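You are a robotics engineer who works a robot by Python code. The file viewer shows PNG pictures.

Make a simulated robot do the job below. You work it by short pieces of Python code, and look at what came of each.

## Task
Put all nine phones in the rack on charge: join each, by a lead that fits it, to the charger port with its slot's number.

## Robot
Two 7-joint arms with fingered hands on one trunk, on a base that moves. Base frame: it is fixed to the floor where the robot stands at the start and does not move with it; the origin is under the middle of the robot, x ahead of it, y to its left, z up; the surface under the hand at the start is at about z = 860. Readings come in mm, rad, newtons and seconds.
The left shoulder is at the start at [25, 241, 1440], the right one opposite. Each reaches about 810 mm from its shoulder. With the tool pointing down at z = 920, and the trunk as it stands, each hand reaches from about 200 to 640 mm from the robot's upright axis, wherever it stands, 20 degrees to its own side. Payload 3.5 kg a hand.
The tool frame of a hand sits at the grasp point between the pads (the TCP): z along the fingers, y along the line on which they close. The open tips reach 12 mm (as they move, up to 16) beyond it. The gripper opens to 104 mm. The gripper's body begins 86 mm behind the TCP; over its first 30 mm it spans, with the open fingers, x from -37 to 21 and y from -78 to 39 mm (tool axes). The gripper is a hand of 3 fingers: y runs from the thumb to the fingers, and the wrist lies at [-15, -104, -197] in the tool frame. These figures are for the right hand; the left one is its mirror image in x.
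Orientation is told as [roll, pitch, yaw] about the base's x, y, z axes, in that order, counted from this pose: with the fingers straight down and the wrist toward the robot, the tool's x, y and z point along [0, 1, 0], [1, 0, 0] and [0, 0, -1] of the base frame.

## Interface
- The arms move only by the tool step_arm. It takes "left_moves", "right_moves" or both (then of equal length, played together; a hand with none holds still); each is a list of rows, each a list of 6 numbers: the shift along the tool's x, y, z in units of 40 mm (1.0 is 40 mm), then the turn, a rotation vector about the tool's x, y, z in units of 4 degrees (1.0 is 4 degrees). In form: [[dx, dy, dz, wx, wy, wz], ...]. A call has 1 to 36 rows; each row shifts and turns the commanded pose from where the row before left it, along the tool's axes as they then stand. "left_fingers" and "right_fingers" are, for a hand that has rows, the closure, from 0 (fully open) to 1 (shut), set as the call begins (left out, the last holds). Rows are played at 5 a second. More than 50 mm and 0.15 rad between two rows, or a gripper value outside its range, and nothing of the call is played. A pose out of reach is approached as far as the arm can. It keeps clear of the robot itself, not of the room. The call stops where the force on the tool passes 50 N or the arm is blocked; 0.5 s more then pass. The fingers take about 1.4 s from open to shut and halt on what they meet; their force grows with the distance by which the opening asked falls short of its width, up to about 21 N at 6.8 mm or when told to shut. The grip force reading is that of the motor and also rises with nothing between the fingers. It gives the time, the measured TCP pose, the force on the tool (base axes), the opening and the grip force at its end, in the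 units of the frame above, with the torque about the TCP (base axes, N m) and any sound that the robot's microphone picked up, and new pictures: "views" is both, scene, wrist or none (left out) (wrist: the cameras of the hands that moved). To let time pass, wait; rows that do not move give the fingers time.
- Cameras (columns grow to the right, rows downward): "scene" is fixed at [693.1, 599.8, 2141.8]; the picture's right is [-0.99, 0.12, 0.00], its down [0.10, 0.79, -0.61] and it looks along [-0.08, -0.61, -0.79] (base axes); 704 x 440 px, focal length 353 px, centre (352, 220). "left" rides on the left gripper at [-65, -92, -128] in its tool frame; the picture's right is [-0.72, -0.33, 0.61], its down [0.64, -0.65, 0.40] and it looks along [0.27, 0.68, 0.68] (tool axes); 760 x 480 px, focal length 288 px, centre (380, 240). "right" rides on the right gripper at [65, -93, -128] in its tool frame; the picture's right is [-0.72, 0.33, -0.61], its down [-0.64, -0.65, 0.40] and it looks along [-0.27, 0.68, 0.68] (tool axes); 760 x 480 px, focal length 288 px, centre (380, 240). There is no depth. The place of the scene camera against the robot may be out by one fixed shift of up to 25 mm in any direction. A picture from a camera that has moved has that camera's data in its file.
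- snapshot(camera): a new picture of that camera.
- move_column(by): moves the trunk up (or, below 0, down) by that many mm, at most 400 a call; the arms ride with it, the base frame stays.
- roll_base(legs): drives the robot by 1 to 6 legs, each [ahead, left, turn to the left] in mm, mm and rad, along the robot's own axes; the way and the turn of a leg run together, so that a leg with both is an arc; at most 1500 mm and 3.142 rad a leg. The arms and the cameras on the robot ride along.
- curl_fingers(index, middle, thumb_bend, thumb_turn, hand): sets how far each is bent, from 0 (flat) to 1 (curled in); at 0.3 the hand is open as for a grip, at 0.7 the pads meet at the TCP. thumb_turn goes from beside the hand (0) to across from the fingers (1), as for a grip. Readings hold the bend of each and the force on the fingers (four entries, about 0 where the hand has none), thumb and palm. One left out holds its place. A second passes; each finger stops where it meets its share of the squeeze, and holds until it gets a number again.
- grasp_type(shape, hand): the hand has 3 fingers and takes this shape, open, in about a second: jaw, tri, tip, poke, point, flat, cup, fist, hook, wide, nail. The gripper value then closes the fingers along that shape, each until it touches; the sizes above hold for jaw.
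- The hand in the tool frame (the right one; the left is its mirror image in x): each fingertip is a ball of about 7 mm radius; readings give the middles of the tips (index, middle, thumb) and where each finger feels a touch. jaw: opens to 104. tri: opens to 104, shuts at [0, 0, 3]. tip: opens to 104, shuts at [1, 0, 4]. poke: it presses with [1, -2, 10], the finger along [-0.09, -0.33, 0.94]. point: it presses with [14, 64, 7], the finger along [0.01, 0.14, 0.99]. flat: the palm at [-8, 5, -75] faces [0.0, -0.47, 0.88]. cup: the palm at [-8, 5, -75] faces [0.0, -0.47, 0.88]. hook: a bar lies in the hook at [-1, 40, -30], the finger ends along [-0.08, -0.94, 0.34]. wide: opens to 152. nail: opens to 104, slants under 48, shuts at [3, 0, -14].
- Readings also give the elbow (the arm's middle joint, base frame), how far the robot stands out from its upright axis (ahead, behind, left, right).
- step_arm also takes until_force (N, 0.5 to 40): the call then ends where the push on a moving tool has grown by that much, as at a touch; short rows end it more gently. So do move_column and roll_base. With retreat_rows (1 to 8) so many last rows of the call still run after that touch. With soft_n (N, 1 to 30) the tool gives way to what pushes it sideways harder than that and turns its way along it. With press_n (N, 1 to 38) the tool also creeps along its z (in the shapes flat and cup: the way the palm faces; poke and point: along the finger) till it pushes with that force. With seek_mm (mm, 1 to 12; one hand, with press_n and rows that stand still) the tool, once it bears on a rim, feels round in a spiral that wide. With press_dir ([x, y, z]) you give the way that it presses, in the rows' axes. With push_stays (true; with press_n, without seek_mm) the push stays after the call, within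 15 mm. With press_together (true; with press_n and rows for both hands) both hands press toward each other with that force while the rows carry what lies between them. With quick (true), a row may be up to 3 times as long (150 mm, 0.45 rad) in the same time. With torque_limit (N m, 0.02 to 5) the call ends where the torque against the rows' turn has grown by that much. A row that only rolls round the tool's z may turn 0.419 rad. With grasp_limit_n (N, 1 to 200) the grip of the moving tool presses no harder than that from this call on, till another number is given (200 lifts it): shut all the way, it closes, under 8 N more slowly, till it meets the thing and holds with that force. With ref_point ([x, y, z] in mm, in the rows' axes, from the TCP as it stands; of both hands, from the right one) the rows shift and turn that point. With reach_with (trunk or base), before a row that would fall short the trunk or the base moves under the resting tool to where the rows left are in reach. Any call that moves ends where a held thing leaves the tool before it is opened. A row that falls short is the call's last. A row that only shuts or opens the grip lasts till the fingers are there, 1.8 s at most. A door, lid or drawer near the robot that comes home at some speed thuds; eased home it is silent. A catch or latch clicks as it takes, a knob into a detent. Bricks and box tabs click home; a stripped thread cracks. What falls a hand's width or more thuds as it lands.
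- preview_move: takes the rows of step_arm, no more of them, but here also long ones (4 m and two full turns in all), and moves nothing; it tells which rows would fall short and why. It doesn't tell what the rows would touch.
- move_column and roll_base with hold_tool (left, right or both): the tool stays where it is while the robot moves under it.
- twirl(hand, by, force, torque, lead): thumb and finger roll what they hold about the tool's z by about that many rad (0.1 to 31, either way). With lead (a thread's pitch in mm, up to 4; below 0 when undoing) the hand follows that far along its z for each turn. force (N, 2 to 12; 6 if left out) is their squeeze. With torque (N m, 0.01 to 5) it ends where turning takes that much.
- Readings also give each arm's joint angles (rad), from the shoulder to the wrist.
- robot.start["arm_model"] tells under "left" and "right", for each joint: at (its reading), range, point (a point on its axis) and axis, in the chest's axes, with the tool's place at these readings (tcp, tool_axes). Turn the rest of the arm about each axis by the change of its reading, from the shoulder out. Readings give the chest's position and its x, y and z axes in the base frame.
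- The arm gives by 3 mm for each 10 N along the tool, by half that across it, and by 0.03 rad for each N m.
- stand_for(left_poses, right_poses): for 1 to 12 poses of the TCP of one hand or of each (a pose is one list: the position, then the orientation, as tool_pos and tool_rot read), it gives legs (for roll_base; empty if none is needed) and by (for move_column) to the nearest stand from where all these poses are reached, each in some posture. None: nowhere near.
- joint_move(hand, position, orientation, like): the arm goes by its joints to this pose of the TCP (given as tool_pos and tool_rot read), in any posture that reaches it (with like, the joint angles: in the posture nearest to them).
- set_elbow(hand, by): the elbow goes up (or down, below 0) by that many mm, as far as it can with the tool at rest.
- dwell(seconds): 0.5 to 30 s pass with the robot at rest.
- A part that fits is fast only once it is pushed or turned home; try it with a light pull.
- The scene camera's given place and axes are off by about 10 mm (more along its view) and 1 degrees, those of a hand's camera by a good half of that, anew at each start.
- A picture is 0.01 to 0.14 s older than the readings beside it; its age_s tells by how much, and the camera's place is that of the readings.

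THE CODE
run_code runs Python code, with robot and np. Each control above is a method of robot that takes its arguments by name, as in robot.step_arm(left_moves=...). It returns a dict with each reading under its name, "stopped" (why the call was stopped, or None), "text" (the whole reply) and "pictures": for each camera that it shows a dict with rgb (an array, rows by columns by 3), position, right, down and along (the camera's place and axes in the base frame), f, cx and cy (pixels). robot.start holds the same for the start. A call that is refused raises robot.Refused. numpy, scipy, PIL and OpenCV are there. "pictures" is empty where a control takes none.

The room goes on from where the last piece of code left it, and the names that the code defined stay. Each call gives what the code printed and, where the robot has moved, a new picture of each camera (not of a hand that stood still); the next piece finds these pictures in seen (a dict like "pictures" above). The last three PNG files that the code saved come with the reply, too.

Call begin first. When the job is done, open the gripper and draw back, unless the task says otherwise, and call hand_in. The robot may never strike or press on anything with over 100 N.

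Request:
begin()

```text
The code runs in /workdir/runs/start0.
t: 0.0
left_tool_pos: [379.0, 157.4, 1171.9]
left_tool_rot: [0.0, -0.001, 0.003]
left_wrist_force: [0.0, 0.8, -0.3]
left_torque: [0.03, 0.02, -0.03]
left_grip_width: 103.4
left_gripper_force: 0.0
left_shape: jaw
left_bend: [0.3, 0.3, 0.3, 0.97]
left_finger forces: [0.0, 0.0, 0.0, 0.0, 0.0, 0.1]
left_fingertips: [[-5.8, 58.2, 3.3], [11.3, 59.3, 3.7], [0.5, -59.0, 2.1]]
left_joint angles: [0.267, 0.161, -0.374, 2.391, -0.002, -1.969, 0.405]
left_elbow: [125.2, 278.5, 1155.6]
right_tool_pos: [488.9, -287.1, 1178.0]
right_tool_rot: [0.0, 0.0, 0.001]
right_wrist_force: [-0.7, -1.4, -1.1]
right_torque: [0.0, -0.01, -0.01]
right_grip_width: 103.9
right_gripper_force: 0.1
right_shape: jaw
right_bend: [0.3, 0.3, 0.3, 0.97]
right_finger forces: [0.0, 0.0, 0.0, 0.0, 0.0, 0.0]
right_fingertips: [[6.2, 58.0, 3.0], [-11.1, 59.0, 4.8], [-0.4, -58.9, 2.1]]
right_joint angles: [0.546, 0.7, -0.365, 1.965, 0.59, -1.553, 0.522]
right_elbow: [170.1, -426.7, 1248.7]
trunk travel left (down, up): [-534.0, 220.0]
robot x, y, heading: [3.7, -2.7, -0.001]
stands out: [565.0, 240.0, 342.0, 503.0]
chest position: [5.1, 0.5, 1439.5]
chest axes: [[0.9999, 0.0, -0.0148], [0.0, 1.0, 0.0], [0.0148, 0.0, 0.9999]]
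at 0 s; pictures: scene, right, left
```

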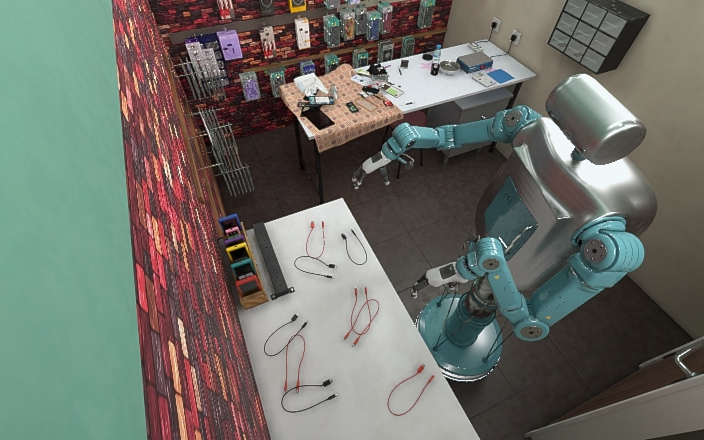

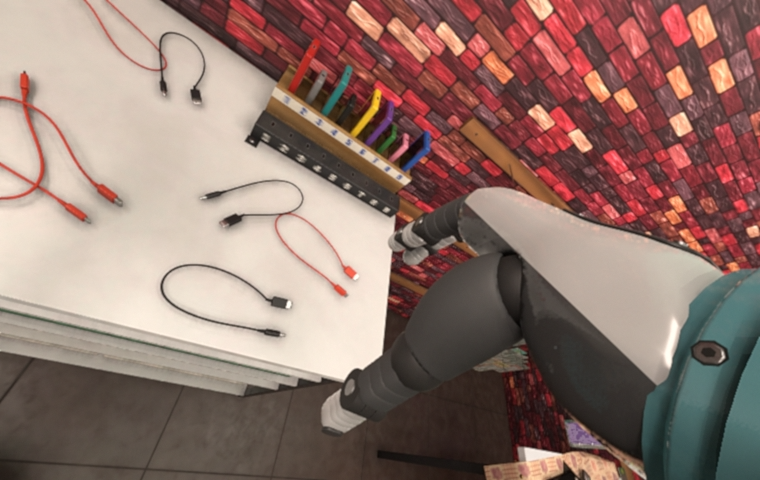

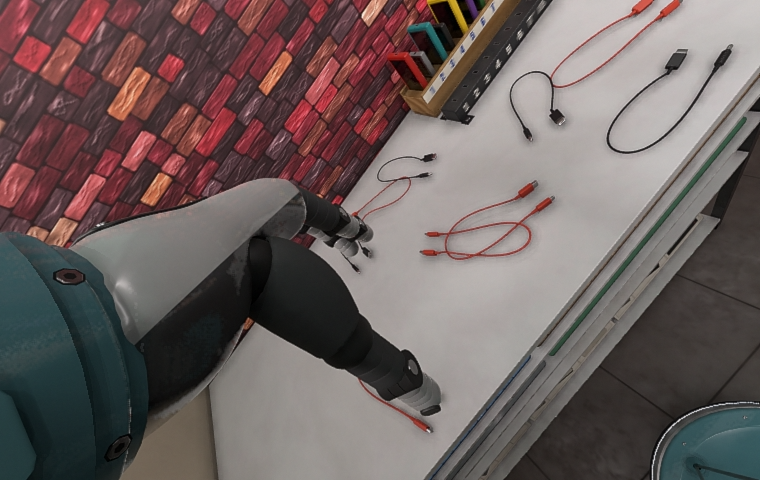

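```python
import numpy as np, cv2, json
from PIL import Image
print(robot.start.keys())
for k,p in robot.start['pictures'].items():
    print(k,{a:(b if a!='rgb' else b.shape) for a,b in p.items()})
print(robot.start['arm_model'])
def crop(p,box,s,name):
    im=p['rgb'] if isinstance(p,dict) else p
    x0,y0,x1,y1=box
    c=cv2.resize(np.ascontiguousarray(im[y0:y1,x0:x1]),None,fx=s,fy=s,interpolation=cv2.INTER_CUBIC)
    Image.fromarray(c).save(name)
P=robot.start['pictures']
crop(P['scene'],(200,180,480,440),4,'a.png')
crop(P['right'],(220,20,460,240),5,'b.png')
```

```text
dict_keys(['stopped', 'text', 't', 'left_tool_pos', 'left_tool_rot', 'left_wrist_force', 'left_torque', 'left_grip_width', 'left_gripper_force', 'left_shape', 'left_bend', 'left_finger forces', 'left_fingertips', 'left_joint angles', 'left_elbow', 'right_tool_pos', 'right_tool_rot', 'right_wrist_force', 'right_torque', 'right_grip_width', 'right_gripper_force', 'right_shape', 'right_bend', 'right_finger forces', 'right_fingertips', 'right_joint angles', 'right_elbow', 'trunk travel left (down, up)', 'robot x, y, heading', 'stands out', 'chest position', 'chest axes', 'pictures', 'arm_model'])
scene {'position': array([ 693.1,  599.8, 2141.8]), 'right': array([-0.9922,  0.125 ,  0.    ]), 'down': array([ 0.0989,  0.7854, -0.6111]), 'along': array([-0.0764, -0.6063, -0.7916]), 'f': 353.3, 'cx': 352.0, 'cy': 220.0, 'age_s': 0.035, 'rgb': (440, 704, 3)}
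right {'position': array([ 396.9, -220.2, 1305.9]), 'right': array([ 0.3264, -0.7185,  0.6142]), 'down': array([-0.6524, -0.6414, -0.4037]), 'along': array([ 0.684 , -0.269 , -0.6781]), 'f': 287.7, 'cx': 380.0, 'cy': 240.0, 'age_s': 0.04, 'rgb': (480, 760, 3)}
left {'position': array([ 285.6,   93.4, 1300.4]), 'right': array([-0.3256, -0.7201, -0.6127]), 'down': array([-0.6532,  0.6399, -0.4048]), 'along': array([ 0.6836,  0.2684, -0.6787]), 'f': 287.7, 'cx': 380.0, 'cy': 240.0, 'age_s': 0.029, 'rgb': (480, 760, 3)}
{'left': {'at': [0.26704, 0.16074, -0.37385, 2.39145, -0.00262, -1.96803, 0.40439], 'range': [[-1.15192, 2.96706], [-0.40143, 2.56563], [-2.56563, 2.56563], [0.03491, 2.51327], [-2.86234, 2.86234], [-2.00713, 2.00713], [-3.00197, 3.00197]], 'point': [[20.0, 173.5, 0.0], [20.0, 240.5, 0.0], [43.6, 255.0, -86.1], [124.8, 278.4, -281.7], [187.6, 241.7, -222.8], [269.4, 173.0, -66.5], [303.1, 173.0, -110.0]], 'axis': [[0.0, -1.0, 0.0], [0.9646, 0.0, 0.2639], [-0.2605, -0.1601, 0.9521], [-0.3129, -0.9189, -0.2401], [-0.4321, 0.3629, -0.8256], [-0.3107, -0.9193, -0.2414], [-0.6136, 0.0, 0.7896]], 'slides': [False, False, False, False, False, False, False], 'tcp': [376.7, 157.9, -262.2], 'tool_axes': [[0.0, 1.0, 0.0], [0.9999, 0.0, 0.0148], [0.0148, 0.0, -0.9999]]}, 'right': {'at': [0.54611, 0.69953, -0.36495, 1.96472, 0.59062, -1.55334, 0.52203], 'range': [[-1.15192, 2.96706], [-0.40143, 2.56563], [-2.56563, 2.56563], [0.03491, 2.51327], [-2.86234, 2.86234], [-2.00713, 2.00713], [-3.00197, 3.00197]], 'point': [[20.0, -173.5, 0.0], [20.0, -240.5, 0.0], [56.0, -298.8, -59.2], [166.2, -426.9, -188.9], [248.8, -396.4, -156.9], [380.3, -301.9, -58.9], [414.1, -301.9, -102.3]], 'axis': [[0.0, -1.0, 0.0], [-0.8545, 0.0, -0.5194], [0.3975, -0.6438, -0.6538], [-0.0075, -0.7148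, 0.6993], [0.6947, 0.4993, 0.5178], [0.3943, -0.8664, 0.3064], [0.6136, 0.0, -0.7896]], 'slides': [False, False, False, False, False, False, False], 'tcp': [487.7, -286.9, -254.6], 'tool_axes': [[-0.0007, 1.0, -0.0005], [0.9999, 0.0007, 0.0149], [0.0149, -0.0005, -0.9999]]}}
at 0 s; pictures: a.png, b.png
```

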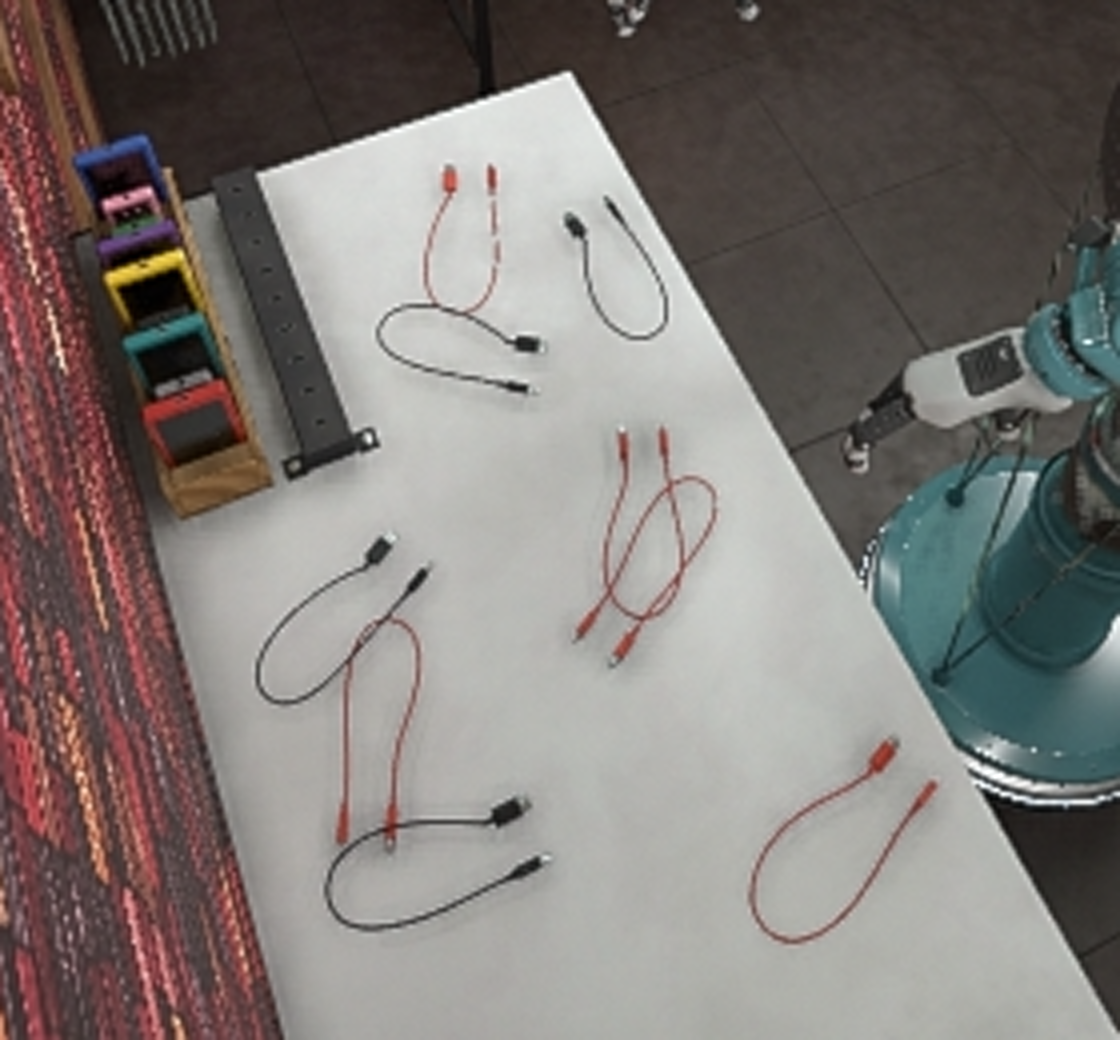

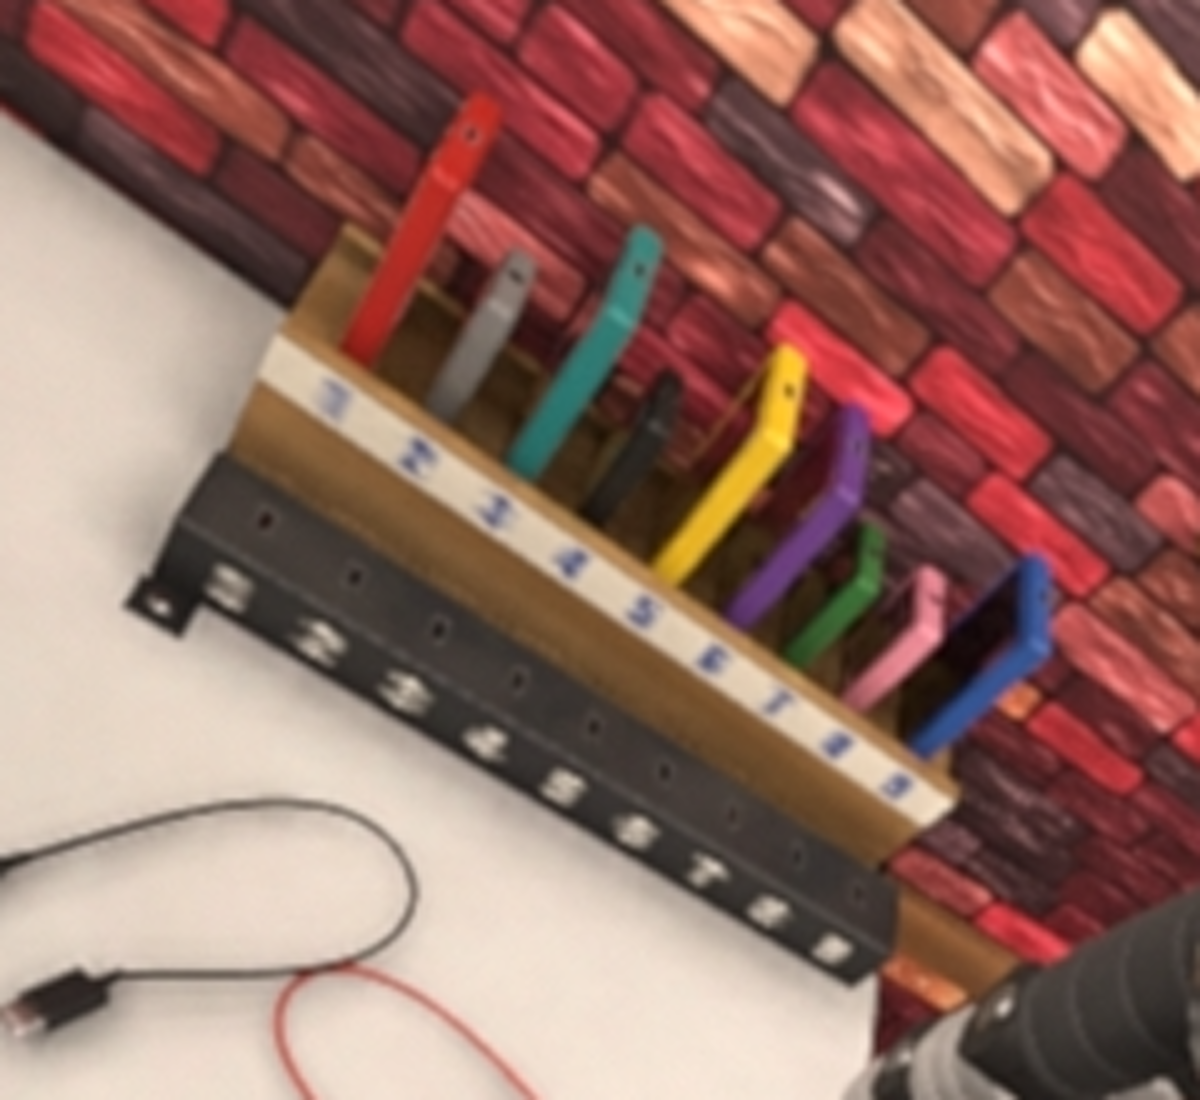

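```python
import time
lib = r'''
import numpy as np, cv2
from PIL import Image
from scipy.spatial.transform import Rotation as Rot
np.set_printoptions(precision=2,suppress=True,linewidth=160)
R0=np.array([[0,1,0],[1,0,0],[0,0,-1.]]).T
def rpy2R(r): return Rot.from_euler('xyz',r).as_matrix()@R0
def R2rpy(R): return Rot.from_matrix(R@R0.T).as_euler('xyz')
def A(*a): return np.array(a,float)
def unit(v): v=np.array(v,float); return v/np.linalg.norm(v)
def camR(p):
    M=np.array([p['right'],p['down'],p['along']],float).T
    u,s,vt=np.linalg.svd(M); return u@vt
def ray(p,u,v):
    d=camR(p)@np.array([(u-p['cx'])/p['f'],(v-p['cy'])/p['f'],1.]); return np.array(p['position'],float),d/np.linalg.norm(d)
def hit(p,u,v,z=860,ax=2):
    o,d=ray(p,u,v); return o+d*(z-o[ax])/d[ax]
def proj(p,X):
    q=(np.asarray(X,float)-p['position'])@camR(p)
    return np.stack([p['cx']+p['f']*q[...,0]/q[...,2],p['cy']+p['f']*q[...,1]/q[...,2]],-1)
def tri(obs):
    M=np.zeros((3,3));b=np.zeros(3)
    for p,u,v in obs:
        o,d=ray(p,u,v);Q=np.eye(3)-np.outer(d,d);M+=Q;b+=Q@o
    X=np.linalg.solve(M,b)
    return X,[proj(p,X)-np.array([u,v]) for p,u,v in obs]
def save(im,name): Image.fromarray(np.clip(im,0,255).astype(np.uint8)).save(name)
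def gam(im,g): return (255*(np.clip(im,0,255)/255.)**g).astype(np.uint8)
def crop(p,box,s,name=None,g=1,grid=True):
    im=p['rgb'] if isinstance(p,dict) else p
    x0,y0,x1,y1=[int(round(b)) for b in box]
    W=int((x1-x0)*s);H=int((y1-y0)*s)
    mx,my=np.meshgrid(x0+np.arange(W)/s,y0+np.arange(H)/s)
    c=cv2.remap(np.ascontiguousarray(im),mx.astype(np.float32),my.astype(np.float32),cv2.INTER_CUBIC)
    if g!=1:c=gam(c,g)
    if grid:
        st=10 if s>=5 else (20 if s>=3 else 50)
        for x in range((x0//st+1)*st,x1,st):
            cv2.line(c,(int((x-x0)*s),0),(int((x-x0)*s),8),(0,255,255),1);cv2.putText(c,str(x),(int((x-x0)*s)-12,20),0,0.38,(0,255,255),1)
        for y in range((y0//st+1)*st,y1,st):
            cv2.line(c,(0,int((y-y0)*s)),(8,int((y-y0)*s)),(0,255,255),1);cv2.putText(c,str(y),(10,int((y-y0)*s)+4),0,0.38,(0,255,255),1)
    if name:save(c,name)
    return c
def ortho(p,xr,yr,z,s,name=None,g=1,st=None):
    # picture: up=+x, left=+y
    H=int((xr[1]-xr[0])*s);W=int((yr[1]-yr[0])*s)
    Y,X=np.meshgrid(yr[1]-np.arange(W)/s,xr[1]-np.arange(H)/s)
    Pw=np.stack([X,Y,np.full_like(X,z)],-1)
    uv=proj(p,Pw)
    dep=(Pw-p['position'])@camR(p)[:,2]
    uv[dep<=0]=-10
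    c=cv2.remap(np.ascontiguousarray(p['rgb']),uv[...,0].astype(np.float32),uv[...,1].astype(np.float32),cv2.INTER_CUBIC)
    if g!=1:c=gam(c,g)
    st=st or (100 if s<1 else 50 if s<2.5 else 20 if s<5 else 10)
    for y in np.arange(np.ceil(yr[0]/st)*st,yr[1],st):
        u=int((yr[1]-y)*s);cv2.line(c,(u,0),(u,8),(0,120,255),1);cv2.putText(c,str(int(y)),(u-14,20),0,0.38,(0,120,255),1)
    for x in np.arange(np.ceil(xr[0]/st)*st,xr[1],st):
        v=int((xr[1]-x)*s);cv2.line(c,(0,v),(8,v),(0,120,255),1);cv2.putText(c,str(int(x)),(10,v+4),0,0.38,(0,120,255),1)
    if name:save(c,name)
    return c
'''
open('lib0.py','w').write(lib); exec(lib)
ortho(P['scene'],(300,1000),(-350,750),860,1.2,'a.png')
ortho(P['right'],(300,1000),(-350,750),860,1.2,'b.png')
ortho(P['left'],(300,1000),(-350,750),860,1.2,'c.png')
```

```text
at 0 s; pictures: a.png, b.png, c.png
```

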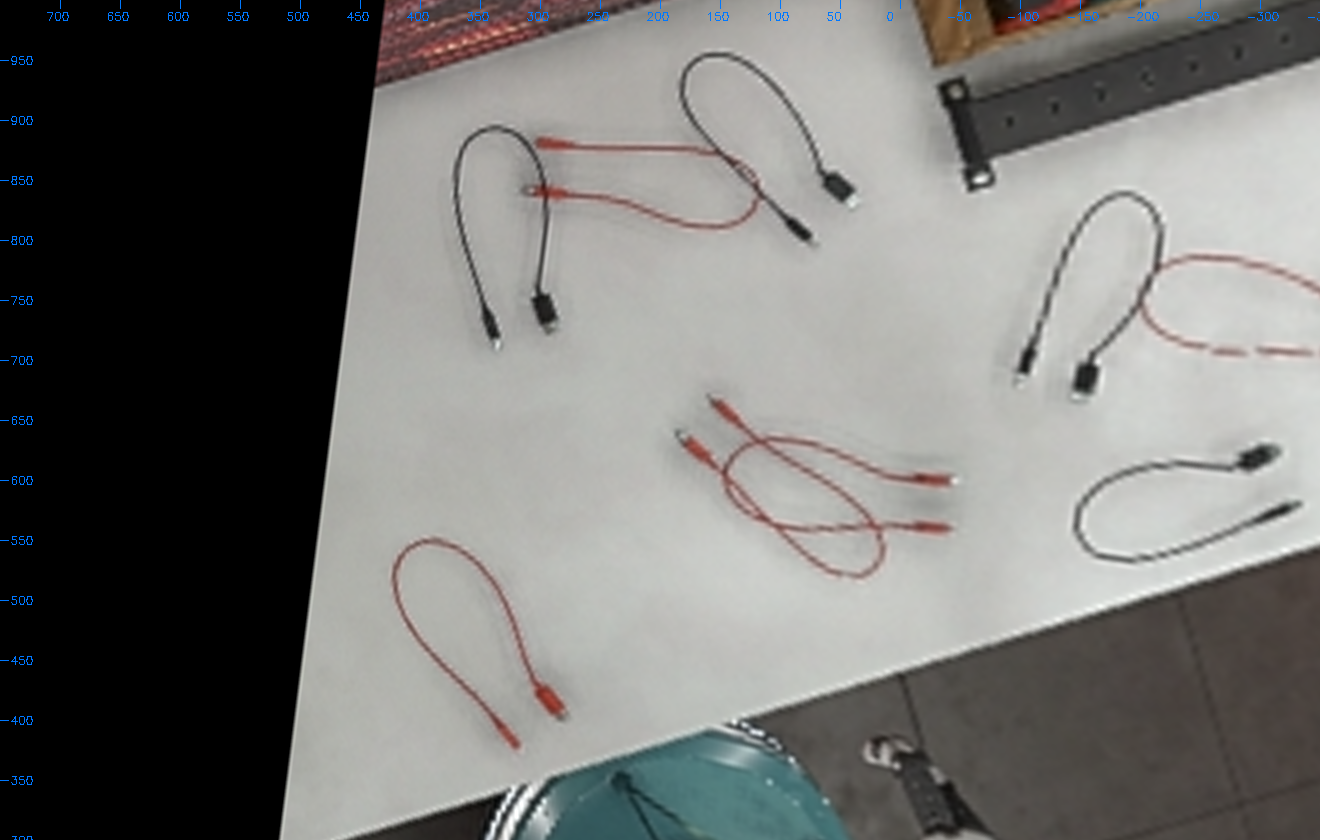

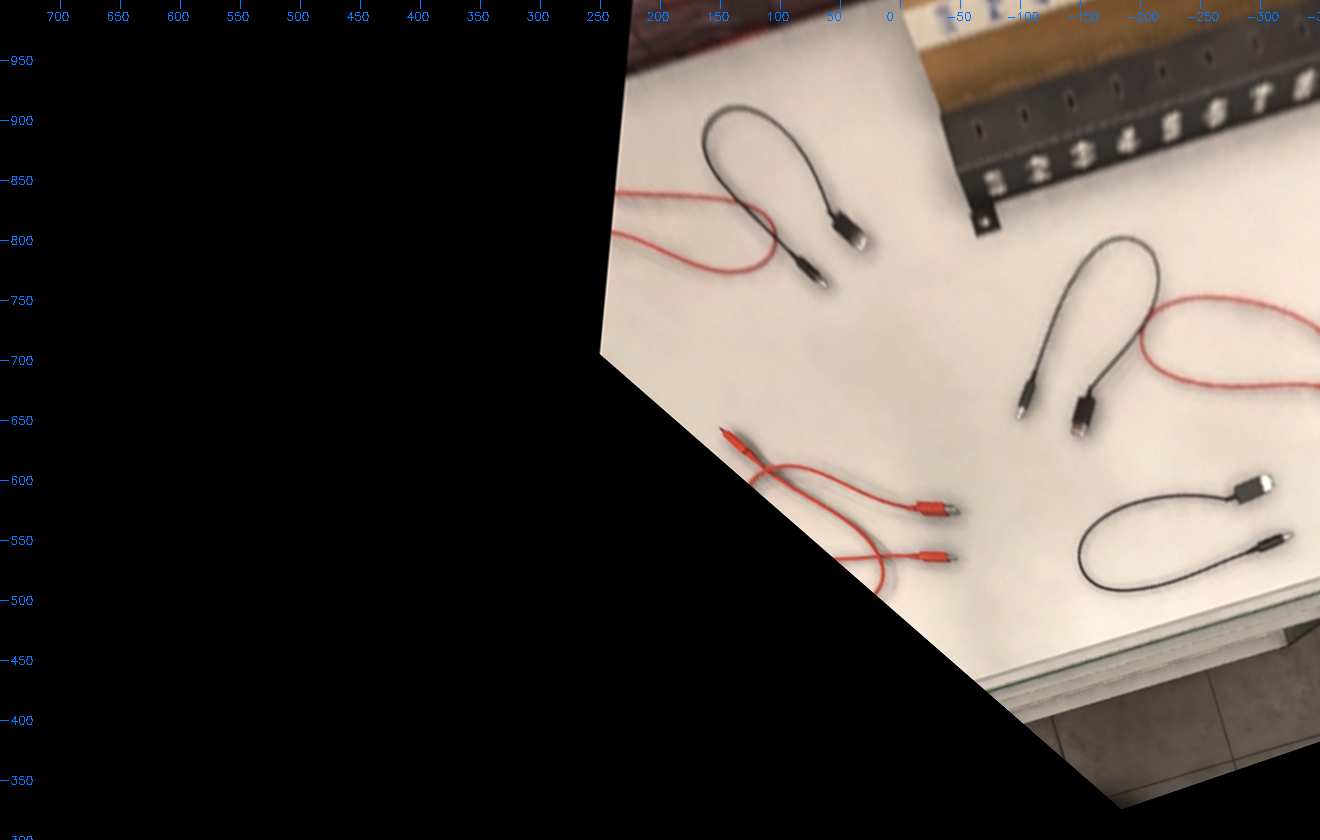

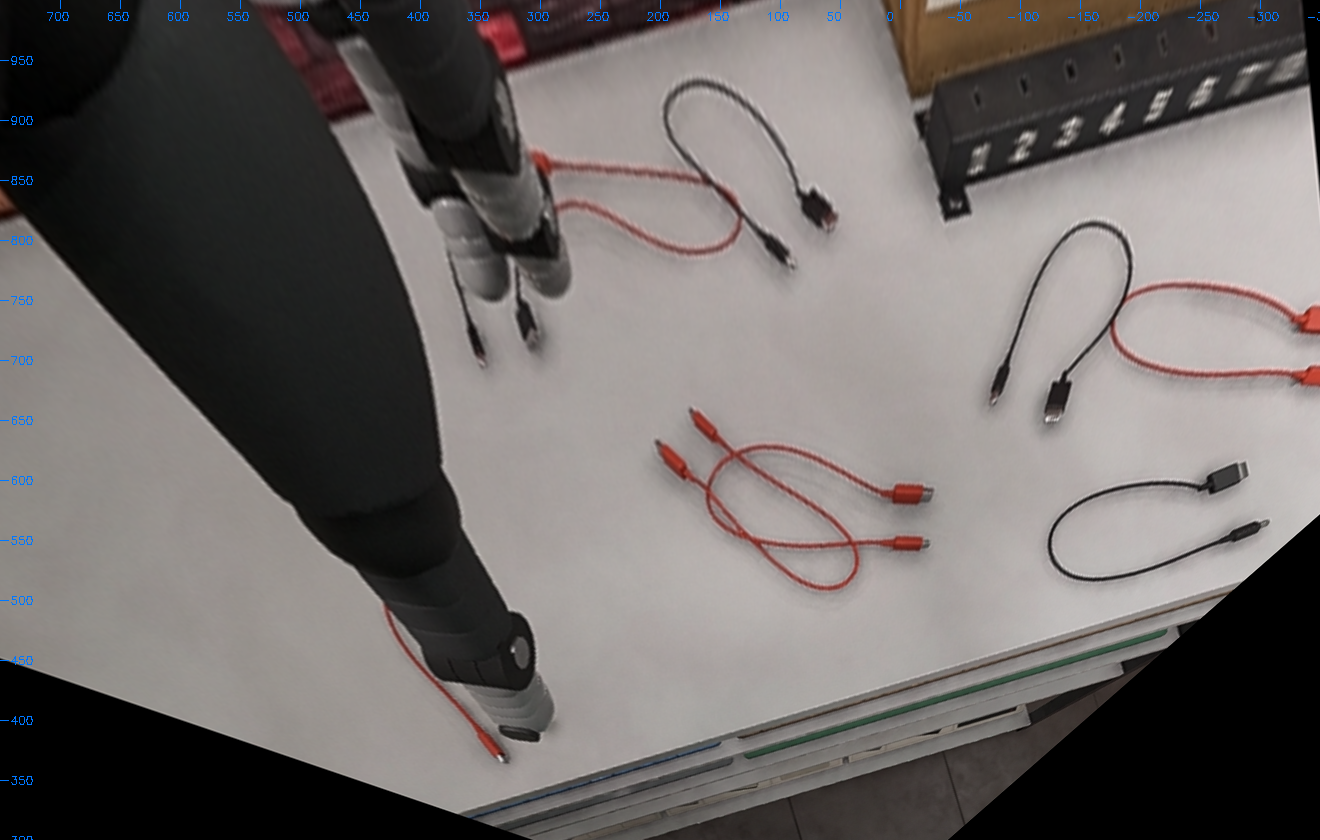

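```python
lib = r'''
TH=0.286
RT=Rot.from_euler('z',TH).as_matrix()   # table frame -> base frame
S={}   # last readings
PICS=[]
def toT(p):
    q=dict(p)
    for k in ('position','right','down','along'): q[k]=RT.T@np.array(p[k],float)
    return q
def upd(r):
    for k,v in r.items():
        if k!='pictures': S[k]=v
    return r
def pos(h): return RT.T@np.array(S[h+'_tool_pos'],float)
def rot(h): return RT.T@rpy2R(S[h+'_tool_rot'])
def force(h): return RT.T@np.array(S[h+'_wrist_force'],float)
def torque(h): return RT.T@np.array(S[h+'_torque'],float)
def basepose():
    b=S['robot x, y, heading']; q=RT.T@A(b[0],b[1],0); return A(q[0],q[1],b[2]-TH)
def st(h=None):
    for hh in ([h] if h else ['left','right']):
        print(hh,'p',pos(hh),'rpy',np.degrees(R2rpy(rot(hh))).round(1),'F',force(hh).round(1),'w',S[hh+'_grip_width'],'gf',S[hh+'_gripper_force'],'q',np.array(S[hh+'_joint angles']))
    if not h: print('base',basepose(),'chest',RT.T@np.array(S['chest position']),'t',S['t'],'stopped',S['stopped'])
def RPY(r,p,y): return rpy2R(np.radians([r,p,y]))
def mkrows(p0,Ra,p1,Rb,step=40,rs=0.13,n=None):
    rv=Rot.from_matrix(Ra.T@Rb).as_rotvec()
    n=n or max(1,int(np.ceil(max(np.linalg.norm(p1-p0)/step,np.linalg.norm(rv)/rs))))
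    rows=[];R=Ra.copy();dR=Rot.from_rotvec(rv/n).as_matrix()
    for i in range(n):
        rows.append([float(x) for x in list(R.T@(p1-p0)/n/40)+list(np.degrees(rv/n)/4)]);R=R@dR
    return rows
def step(h,rows,fing=None,**kw):
    for i in range(0,len(rows),36):
        a={h+'_moves':rows[i:i+36]}
        if fing is not None:a[h+'_fingers']=fing
        r=upd(robot.step_arm(**a,**kw))
        if r['stopped']: print('STOP',r['stopped']);break
    return r
def goto(h,p=None,R=None,step_mm=40,rs=0.13,fing=None,tail=0,**kw):
    p=pos(h) if p is None else np.array(p,float); R=rot(h) if R is None else R
    r=step(h,mkrows(pos(h),rot(h),p,R,step_mm,rs)+[[0]*6]*tail,fing,**kw)
    e=np.linalg.norm(pos(h)-p);ea=np.linalg.norm(Rot.from_matrix(rot(h).T@R).as_rotvec())
    if (e>4 or ea>0.03) and 'until_force' not in kw: print('goto off',h,(pos(h)-p),round(ea,3))
    return r
def rel(h,d,**kw): return goto(h,pos(h)+np.array(d,float),None,**kw)
def prev(h,p,R):
    r=robot.preview_move(**{h+'_moves':mkrows(pos(h),rot(h),np.array(p,float),R,40,0.13)[:36]}); return r['text']
def jmove(h,p,R,like=None):
    kw={} if like is None else {'like':[float(x) for x in like]}
    return upd(robot.joint_move(hand=h,position=[float(x) for x in RT@np.array(p,float)],orientation=[float(x) for x in R2rpy(RT@R)],**kw))
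def pose6(p,R): return [float(x) for x in list(RT@np.array(p,float))+list(R2rpy(RT@R))]
def drive(u,w,a=0,**kw):
    b=basepose();d=Rot.from_euler('z',-b[2]).as_matrix()@A(u-b[0],w-b[1],0)
    legs=[]
    if np.linalg.norm(d)>2: legs.append([float(d[0]),float(d[1]),0])
    if abs(a-b[2])>0.01: legs.append([0,0,float(a-b[2])])
    if not legs: return
    r=upd(robot.roll_base(legs=legs,**kw))
    if r['stopped']:print('STOP',r['stopped'])
    return r
def snap(c):
    r=robot.snapshot(camera=c)
    if 't' in r: upd({k:v for k,v in r.items() if k!='stopped'})
    p=toT(r['pictures'][c]);p['cam']=c
    if c!='scene': p['tp']=pos(c);p['tR']=rot(c)
    p['id']=len(PICS);PICS.append(p)
    return p
'''
open('lib1.py','w').write(lib); exec(lib)
upd(robot.start); st()
r=upd(robot.roll_base(legs=[[0,0,TH]])); st()
r=drive(80,-380); print(r['text']); st()
r=robot.snapshot(camera='left'); print(r.keys(), r['text'])
```

```text
left p [ 408.01   44.08 1171.9 ] rpy [  0.   -0.1 -16.2] F [ 0.2  0.8 -0.3] w 103.4 gf 0.0 q [ 0.27  0.16 -0.37  2.39 -0.   -1.97  0.41]
right p [ 388.05 -413.36 1178.  ] rpy [  0.    0.  -16.3] F [-1.1 -1.1 -1.1] w 103.9 gf 0.1 q [ 0.55  0.7  -0.36  1.97  0.59 -1.55  0.52]
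base [ 2.79 -3.63 -0.29] chest [   5.03   -0.96 1439.5 ] t 0.0 stopped None
left p [ 377.54  159.88 1171.7 ] rpy [-0.1  0.   0.3] F [-1.3 -0.1 -0.2] w 103.4 gf 0.1 q [ 0.27  0.16 -0.37  2.39 -0.   -1.97  0.41]
right p [ 490.11 -283.9  1178.  ] rpy [-0.1  0.1  0.3] F [ 0.6  0.7 -0.2] w 103.8 gf 0.0 q [ 0.55  0.7  -0.37  1.96  0.59 -1.55  0.52]
base [ 1.07 -0.63  0.01] chest [   5.68    1.25 1440.1 ] t 1.2 stopped None
t: 4.0
left_tool_pos: [501.9, -91.5, 1172.2]
left_tool_rot: [-0.001, 0.0, 0.281]
left_wrist_force: [-0.1, -0.2, 0.3]
left_torque: [-0.04, 0.0, -0.03]
left_grip_width: 103.4
left_gripper_force: 0.0
left_shape: jaw
left_bend: [0.3, 0.3, 0.3, 0.97]
left_finger forces: [0.0, 0.0, 0.1, 0.1, 0.0, 0.0]
left_fingertips: [[-5.8, 58.2, 3.3], [11.3, 59.3, 3.7], [0.5, -59.0, 2.1]]
left_joint angles: [0.267, 0.161, -0.374, 2.391, -0.002, -1.969, 0.405]
left_elbow: [224.0, -44.6, 1156.9]
right_tool_pos: [732.2, -487.8, 1179.0]
right_tool_rot: [0.001, 0.0, 0.28]
right_wrist_force: [0.7, -0.2, -0.2]
right_torque: [-0.02, -0.01, 0.02]
right_grip_width: 103.8
right_gripper_force: 0.1
right_shape: jaw
right_bend: [0.3, 0.3, 0.3, 0.97]
right_finger forces: [0.1, 0.0, 0.0, 0.0, 0.1, 0.0]
right_fingertips: [[6.2, 58.0, 3.0], [-11.1, 59.0, 4.8], [-0.4, -58.9, 2.1]]
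right_joint angles: [0.546, 0.7, -0.365, 1.965, 0.59, -1.553, 0.522]
right_elbow: [459.9, -711.2, 1249.4]
trunk travel left (down, up): [-534.0, 220.0]
robot x, y, heading: [181.0, -349.2, 0.283]
stands out: [565.0, 240.0, 341.0, 504.0]
chest position: [188.1, -346.2, 1439.6]
chest axes: [[0.9609, 0.2767, -0.0148], [-0.2767, 0.961, 0.0007], [0.0144, 0.0035, 0.9999]]
left p [ 455.7  -229.38 1172.2 ] rpy [-0.1 -0.  -0.3] F [-0.2 -0.2  0.3] w 103.4 gf 0.0 q [ 0.27  0.16 -0.37  2.39 -0.   -1.97  0.41]
right p [ 564.84 -674.55 1179.  ] rpy [ 0.1  0.  -0.3] F [ 0.6 -0.4 -0.2] w 103.8 gf 0.1 q [ 0.55  0.7  -0.36  1.97  0.59 -1.55  0.52]
base [  75.13 -386.08   -0.  ] chest [  82.79 -385.2  1439.6 ] t 4.0 stopped None
dict_keys(['stopped', 'text', 'taken', 'pictures']) taken
at 4 s; pictures: scene, right, left
```

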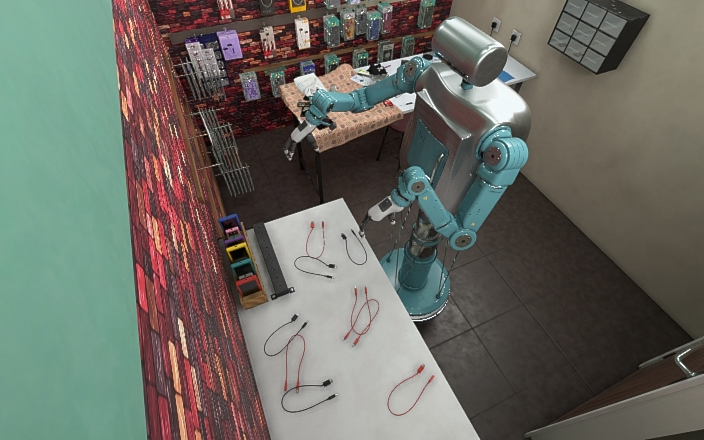

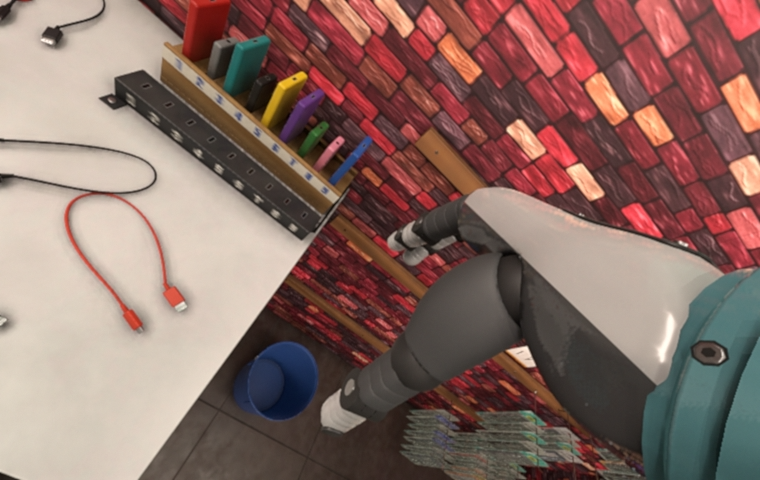

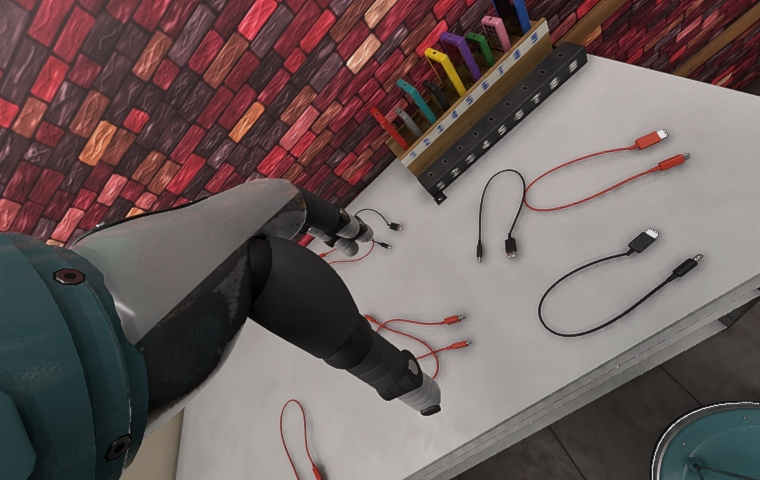

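```python
L=snap('left');Rr=snap('right');Sc=snap('scene')
crop(L,(360,0,600,210),5,'a.png',g=0.8)
crop(Rr,(90,0,390,250),4,'b.png',g=0.8)
ortho(Sc,(350,1050),(-750,300),860,1.2,'c.png')
```

```text
at 4 s; pictures: a.png, b.png, c.png
```

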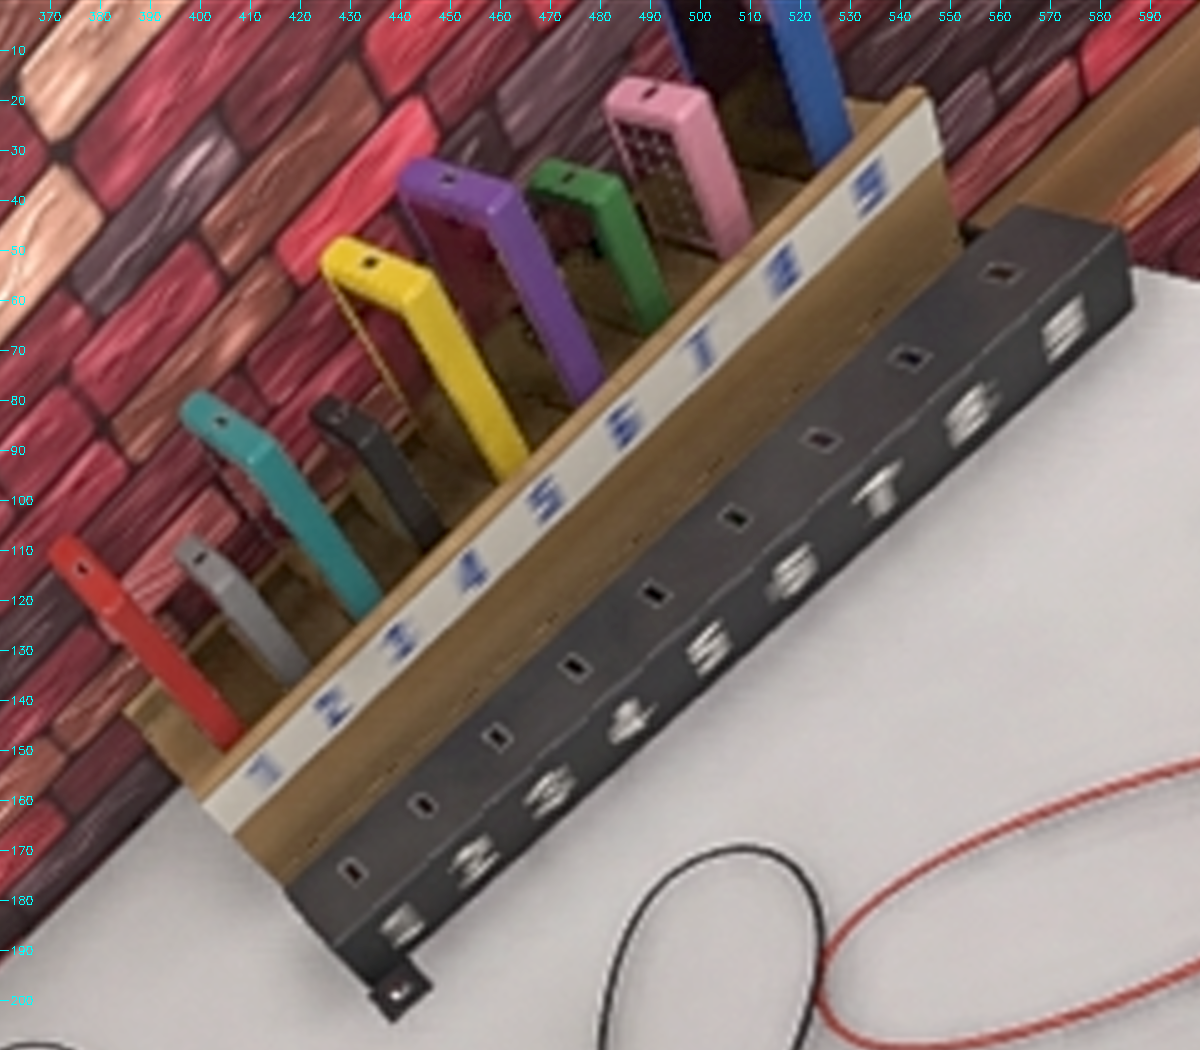

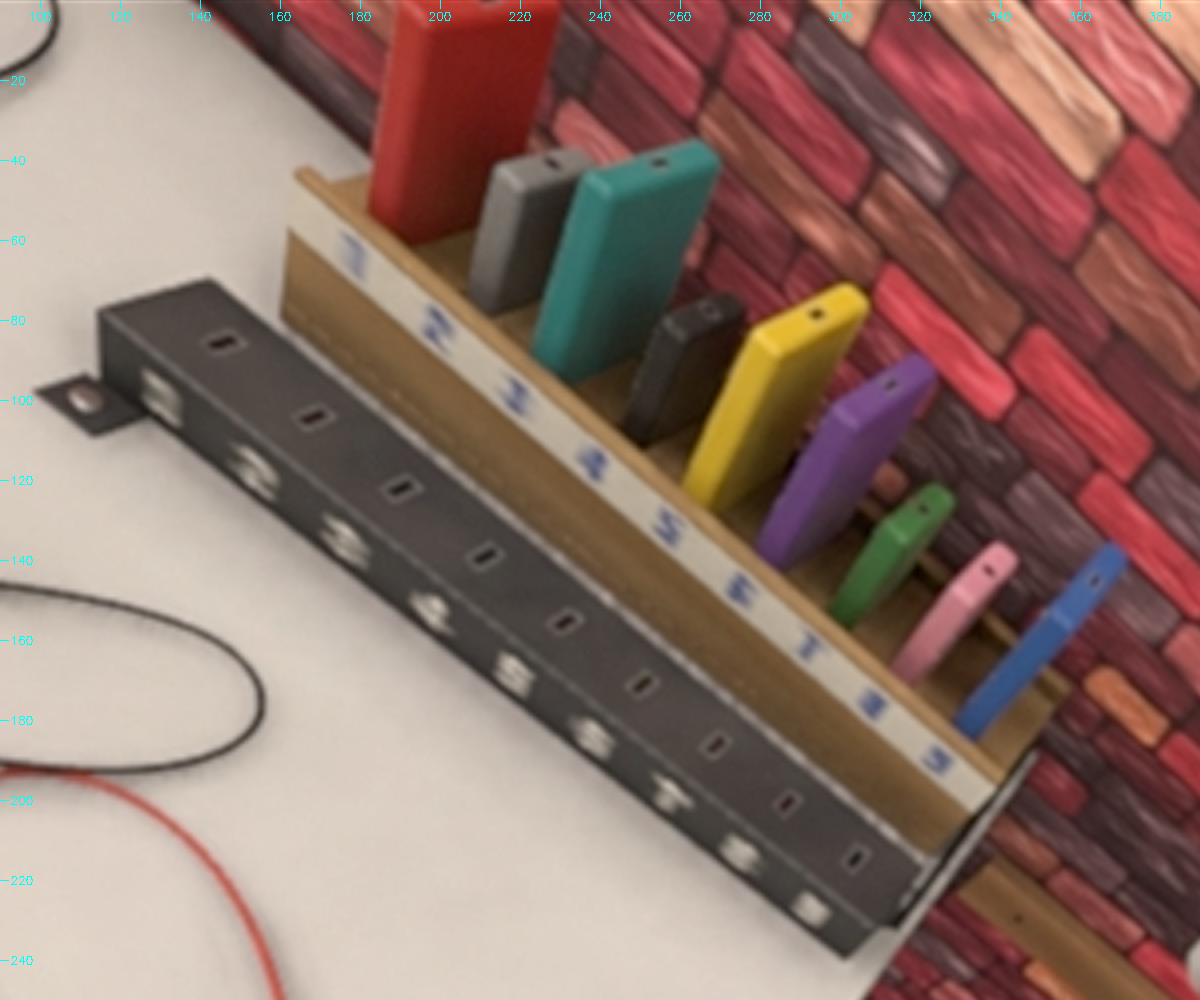

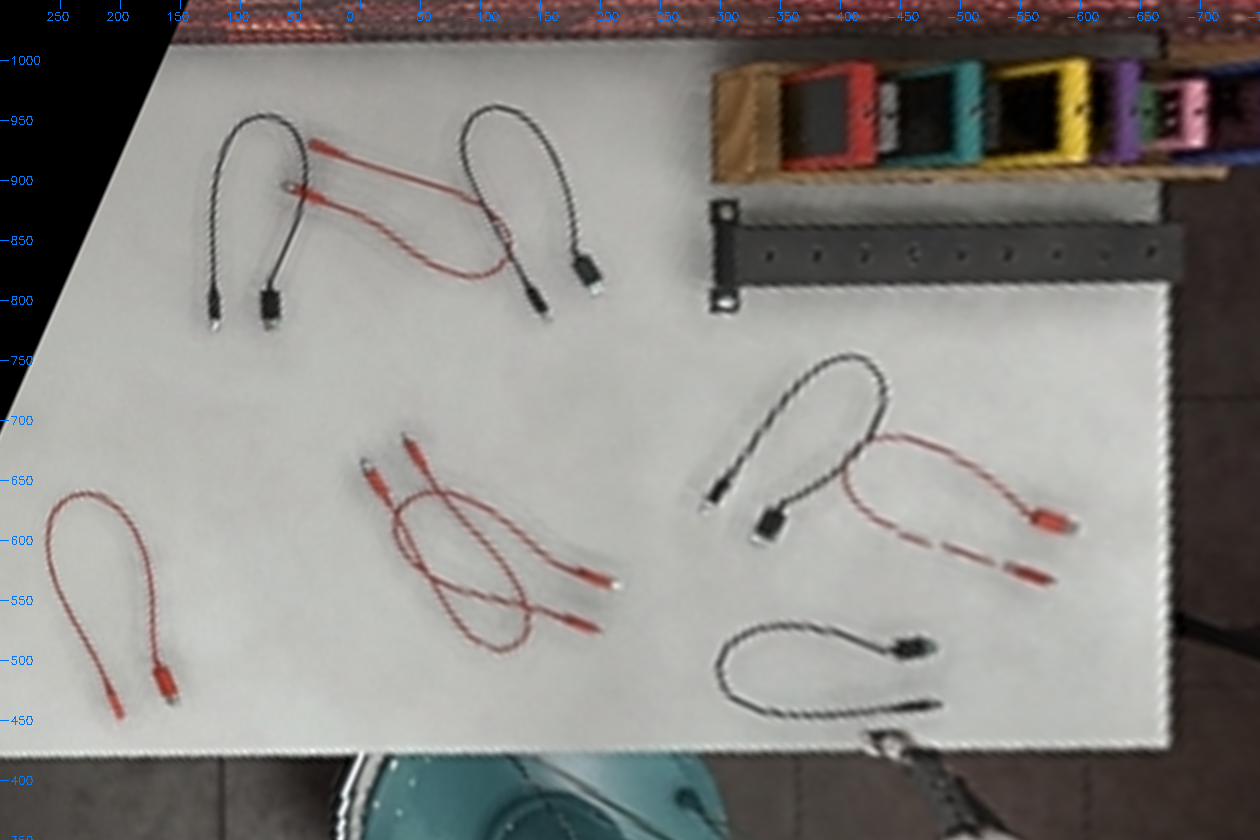

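```python
lc=[(353,871),(424,804),(497,737),(574,666),(653,593),(735,518),(821,439),(909,357),(1001,272)]
rc=[(222,343),(314,417),(401,488),(485,556),(565,622),(642,684),(715,744),(786,803),(855,859)]
lp={1:(82,569),2:(200,557),3:(221,421),4:(337,412),5:(371,262),6:(450,179),7:(571,177),8:(651,92)}
rp={2:(553,163),3:(659,163),4:(711,310),5:(817,314),6:(890,385),7:(923,509),8:(989,570),9:(1095,580)}
for i in range(9):
    print(i+1,*tri([(L,360+lc[i][0]/5,lc[i][1]/5),(Rr,90+rc[i][0]/4,rc[i][1]/4)]))
for i in range(2,9):
    print('ph',i,*tri([(L,360+lp[i][0]/5,lp[i][1]/5),(Rr,90+rp[i][0]/4,rp[i][1]/4)]))
print('screw',*tri([(L,360+399/5,992/5),(Rr,90+84/4,400/4)]))
for h in ('left','right'):
  for R in (RPY(0,0,0),RPY(0,-30,0),RPY(45,0,0),RPY(-45,0,0)):
    r=robot.stand_for(**{h+'_poses':[pose6((920,-480,1050),R),pose6((820,-480,930),R)]}); print(h,r['text'])
```

```text
1 [ 833.86 -300.69  866.78] [array([3.2 , 1.88]), array([ 1.64, -4.75])]
2 [ 834.57 -340.21  866.84] [array([3.2 , 1.85]), array([ 1.64, -4.48])]
3 [ 835.71 -379.17  865.8 ] [array([3.17, 1.8 ]), array([ 1.62, -4.2 ])]
4 [ 836.3  -418.91  865.55] [array([3.11, 1.71]), array([ 1.55, -3.89])]
5 [ 837.08 -458.6   864.81] [array([3.17, 1.68]), array([ 1.53, -3.75])]
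6 [ 838.19 -498.25  863.96] [array([3.07, 1.56]), array([ 1.43, -3.43])]
7 [ 838.15 -538.08  864.06] [array([3.05, 1.47]), array([ 1.36, -3.23])]
8 [ 839.15 -578.37  863.14] [array([3.25, 1.45]), array([ 1.35, -3.23])]
9 [ 840.59 -619.04  861.97] [array([3.28, 1.36]), array([ 1.27, -3.08])]
ph 2 [ 942.72 -339.79  962.31] [array([2.56, 1.79]), array([ 1.37, -3.97])]
ph 3 [ 943.45 -378.57  998.01] [array([2.41, 1.81]), array([ 1.37, -3.69])]
ph 4 [ 946.3  -418.04  961.07] [array([2.57, 1.83]), array([ 1.44, -3.59])]
ph 5 [ 945.74 -457.65  997.18] [array([2.14, 1.66]), array([ 1.29, -2.94])]
ph 6 [ 946.74 -497.16  996.52] [array([2.05, 1.61]), array([ 1.25, -2.67])]
ph 7 [ 947.99 -537.6   959.26] [array([1.96, 1.42]), array([ 1.13, -2.34])]
ph 8 [ 950.42 -577.65  958.39] [array([1.99, 1.43]), array([ 1.12, -2.26])]
screw [ 795.19 -281.37  832.31] [array([3.24, 1.85]), array([ 1.75, -4.76])]
left legs: [[75.0, -75.0, 0.0], [0.0, 0.0, -1.047]]
by: -100.0
left legs: [[75.0, -75.0, 0.0], [0.0, 0.0, -0.262]]
by: -400.0
left legs: [[225.0, -525.0, 0.0]]
by: -200.0
left legs: [[75.0, 0.0, 0.0], [0.0, 0.0, -0.524]]
by: -400.0
right legs: [[75.0, 0.0, 0.0], [0.0, 0.0, 1.047]]
by: -100.0
right legs: [[75.0, 0.0, 0.0], [0.0, 0.0, 0.262]]
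by: -300.0
right legs: [[75.0, -75.0, 0.0], [0.0, 0.0, 0.524]]
by: -300.0
right legs: [[75.0, 75.0, 0.0], [0.0, 0.0, 1.047]]
by: -100.0
at 4 s; pictures: scene
```

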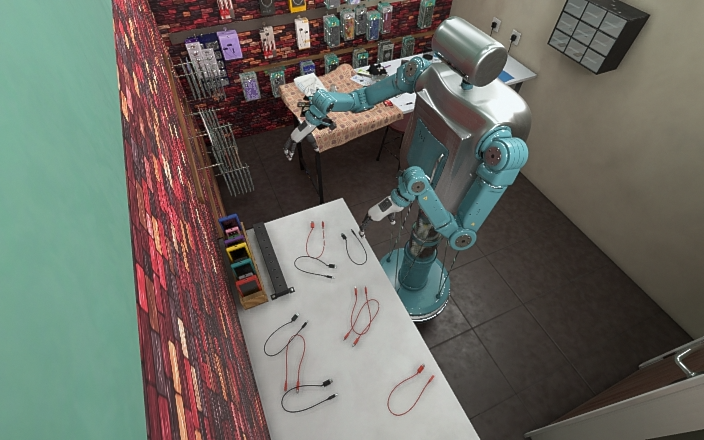

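```python
for i in range(3):
    r=upd(robot.move_column(by=-80,hold_tool='both'))
    print(r['stopped'],RT.T@np.array(S['chest position']),np.array(S['chest axes'])@RT,S['stands out'],S['trunk travel left (down, up)'])
    print(RT.T@np.array(S['left_elbow']),RT.T@np.array(S['right_elbow']))
st()
```

```text
None [  82.24 -384.94 1433.6 ] [[ 1.   -0.01 -0.02]
 [ 0.01  1.    0.  ]
 [ 0.02 -0.    1.  ]] [565.0, 240.0, 340.0, 504.0] [-525.0, 229.0]
[ 211.24 -105.79 1151.4 ] [ 245.57 -811.02 1244.8 ]
None [  91.82 -384.63 1351.7 ] [[ 1.   -0.01 -0.04]
 [ 0.01  1.    0.  ]
 [ 0.04 -0.    1.  ]] [565.0, 240.0, 487.0, 504.0] [-445.0, 309.0]
[ 329.94   27.43 1226.4 ] [ 286.81 -813.98 1196.6 ]
None [ 105.16 -384.28 1271.7 ] [[ 1.   -0.01 -0.08]
 [ 0.01  1.    0.  ]
 [ 0.08 -0.    1.  ]] [565.0, 240.0, 497.0, 500.0] [-365.0, 389.0]
[ 369.92   36.84 1245.8 ] [ 334.88 -811.44 1157.1 ]
left p [ 454.75 -227.64 1173.2 ] rpy [-0.1 -0.  -0.3] F [-0.   0.2  0.4] w 103.4 gf 0.0 q [ 1.48  0.73 -0.94  2.44  1.18 -2.01  1.43]
right p [ 564.38 -674.   1179.6 ] rpy [ 0.1  0.  -0.3] F [ 0.  -0.6 -0.6] w 103.8 gf 0.0 q [ 1.05  0.68 -0.31  2.02  0.83 -2.01  0.57]
base [  75.17 -386.3    -0.  ] chest [ 105.16 -384.28 1271.7 ] t 10.0 stopped None
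at 10 s; pictures: scene
```

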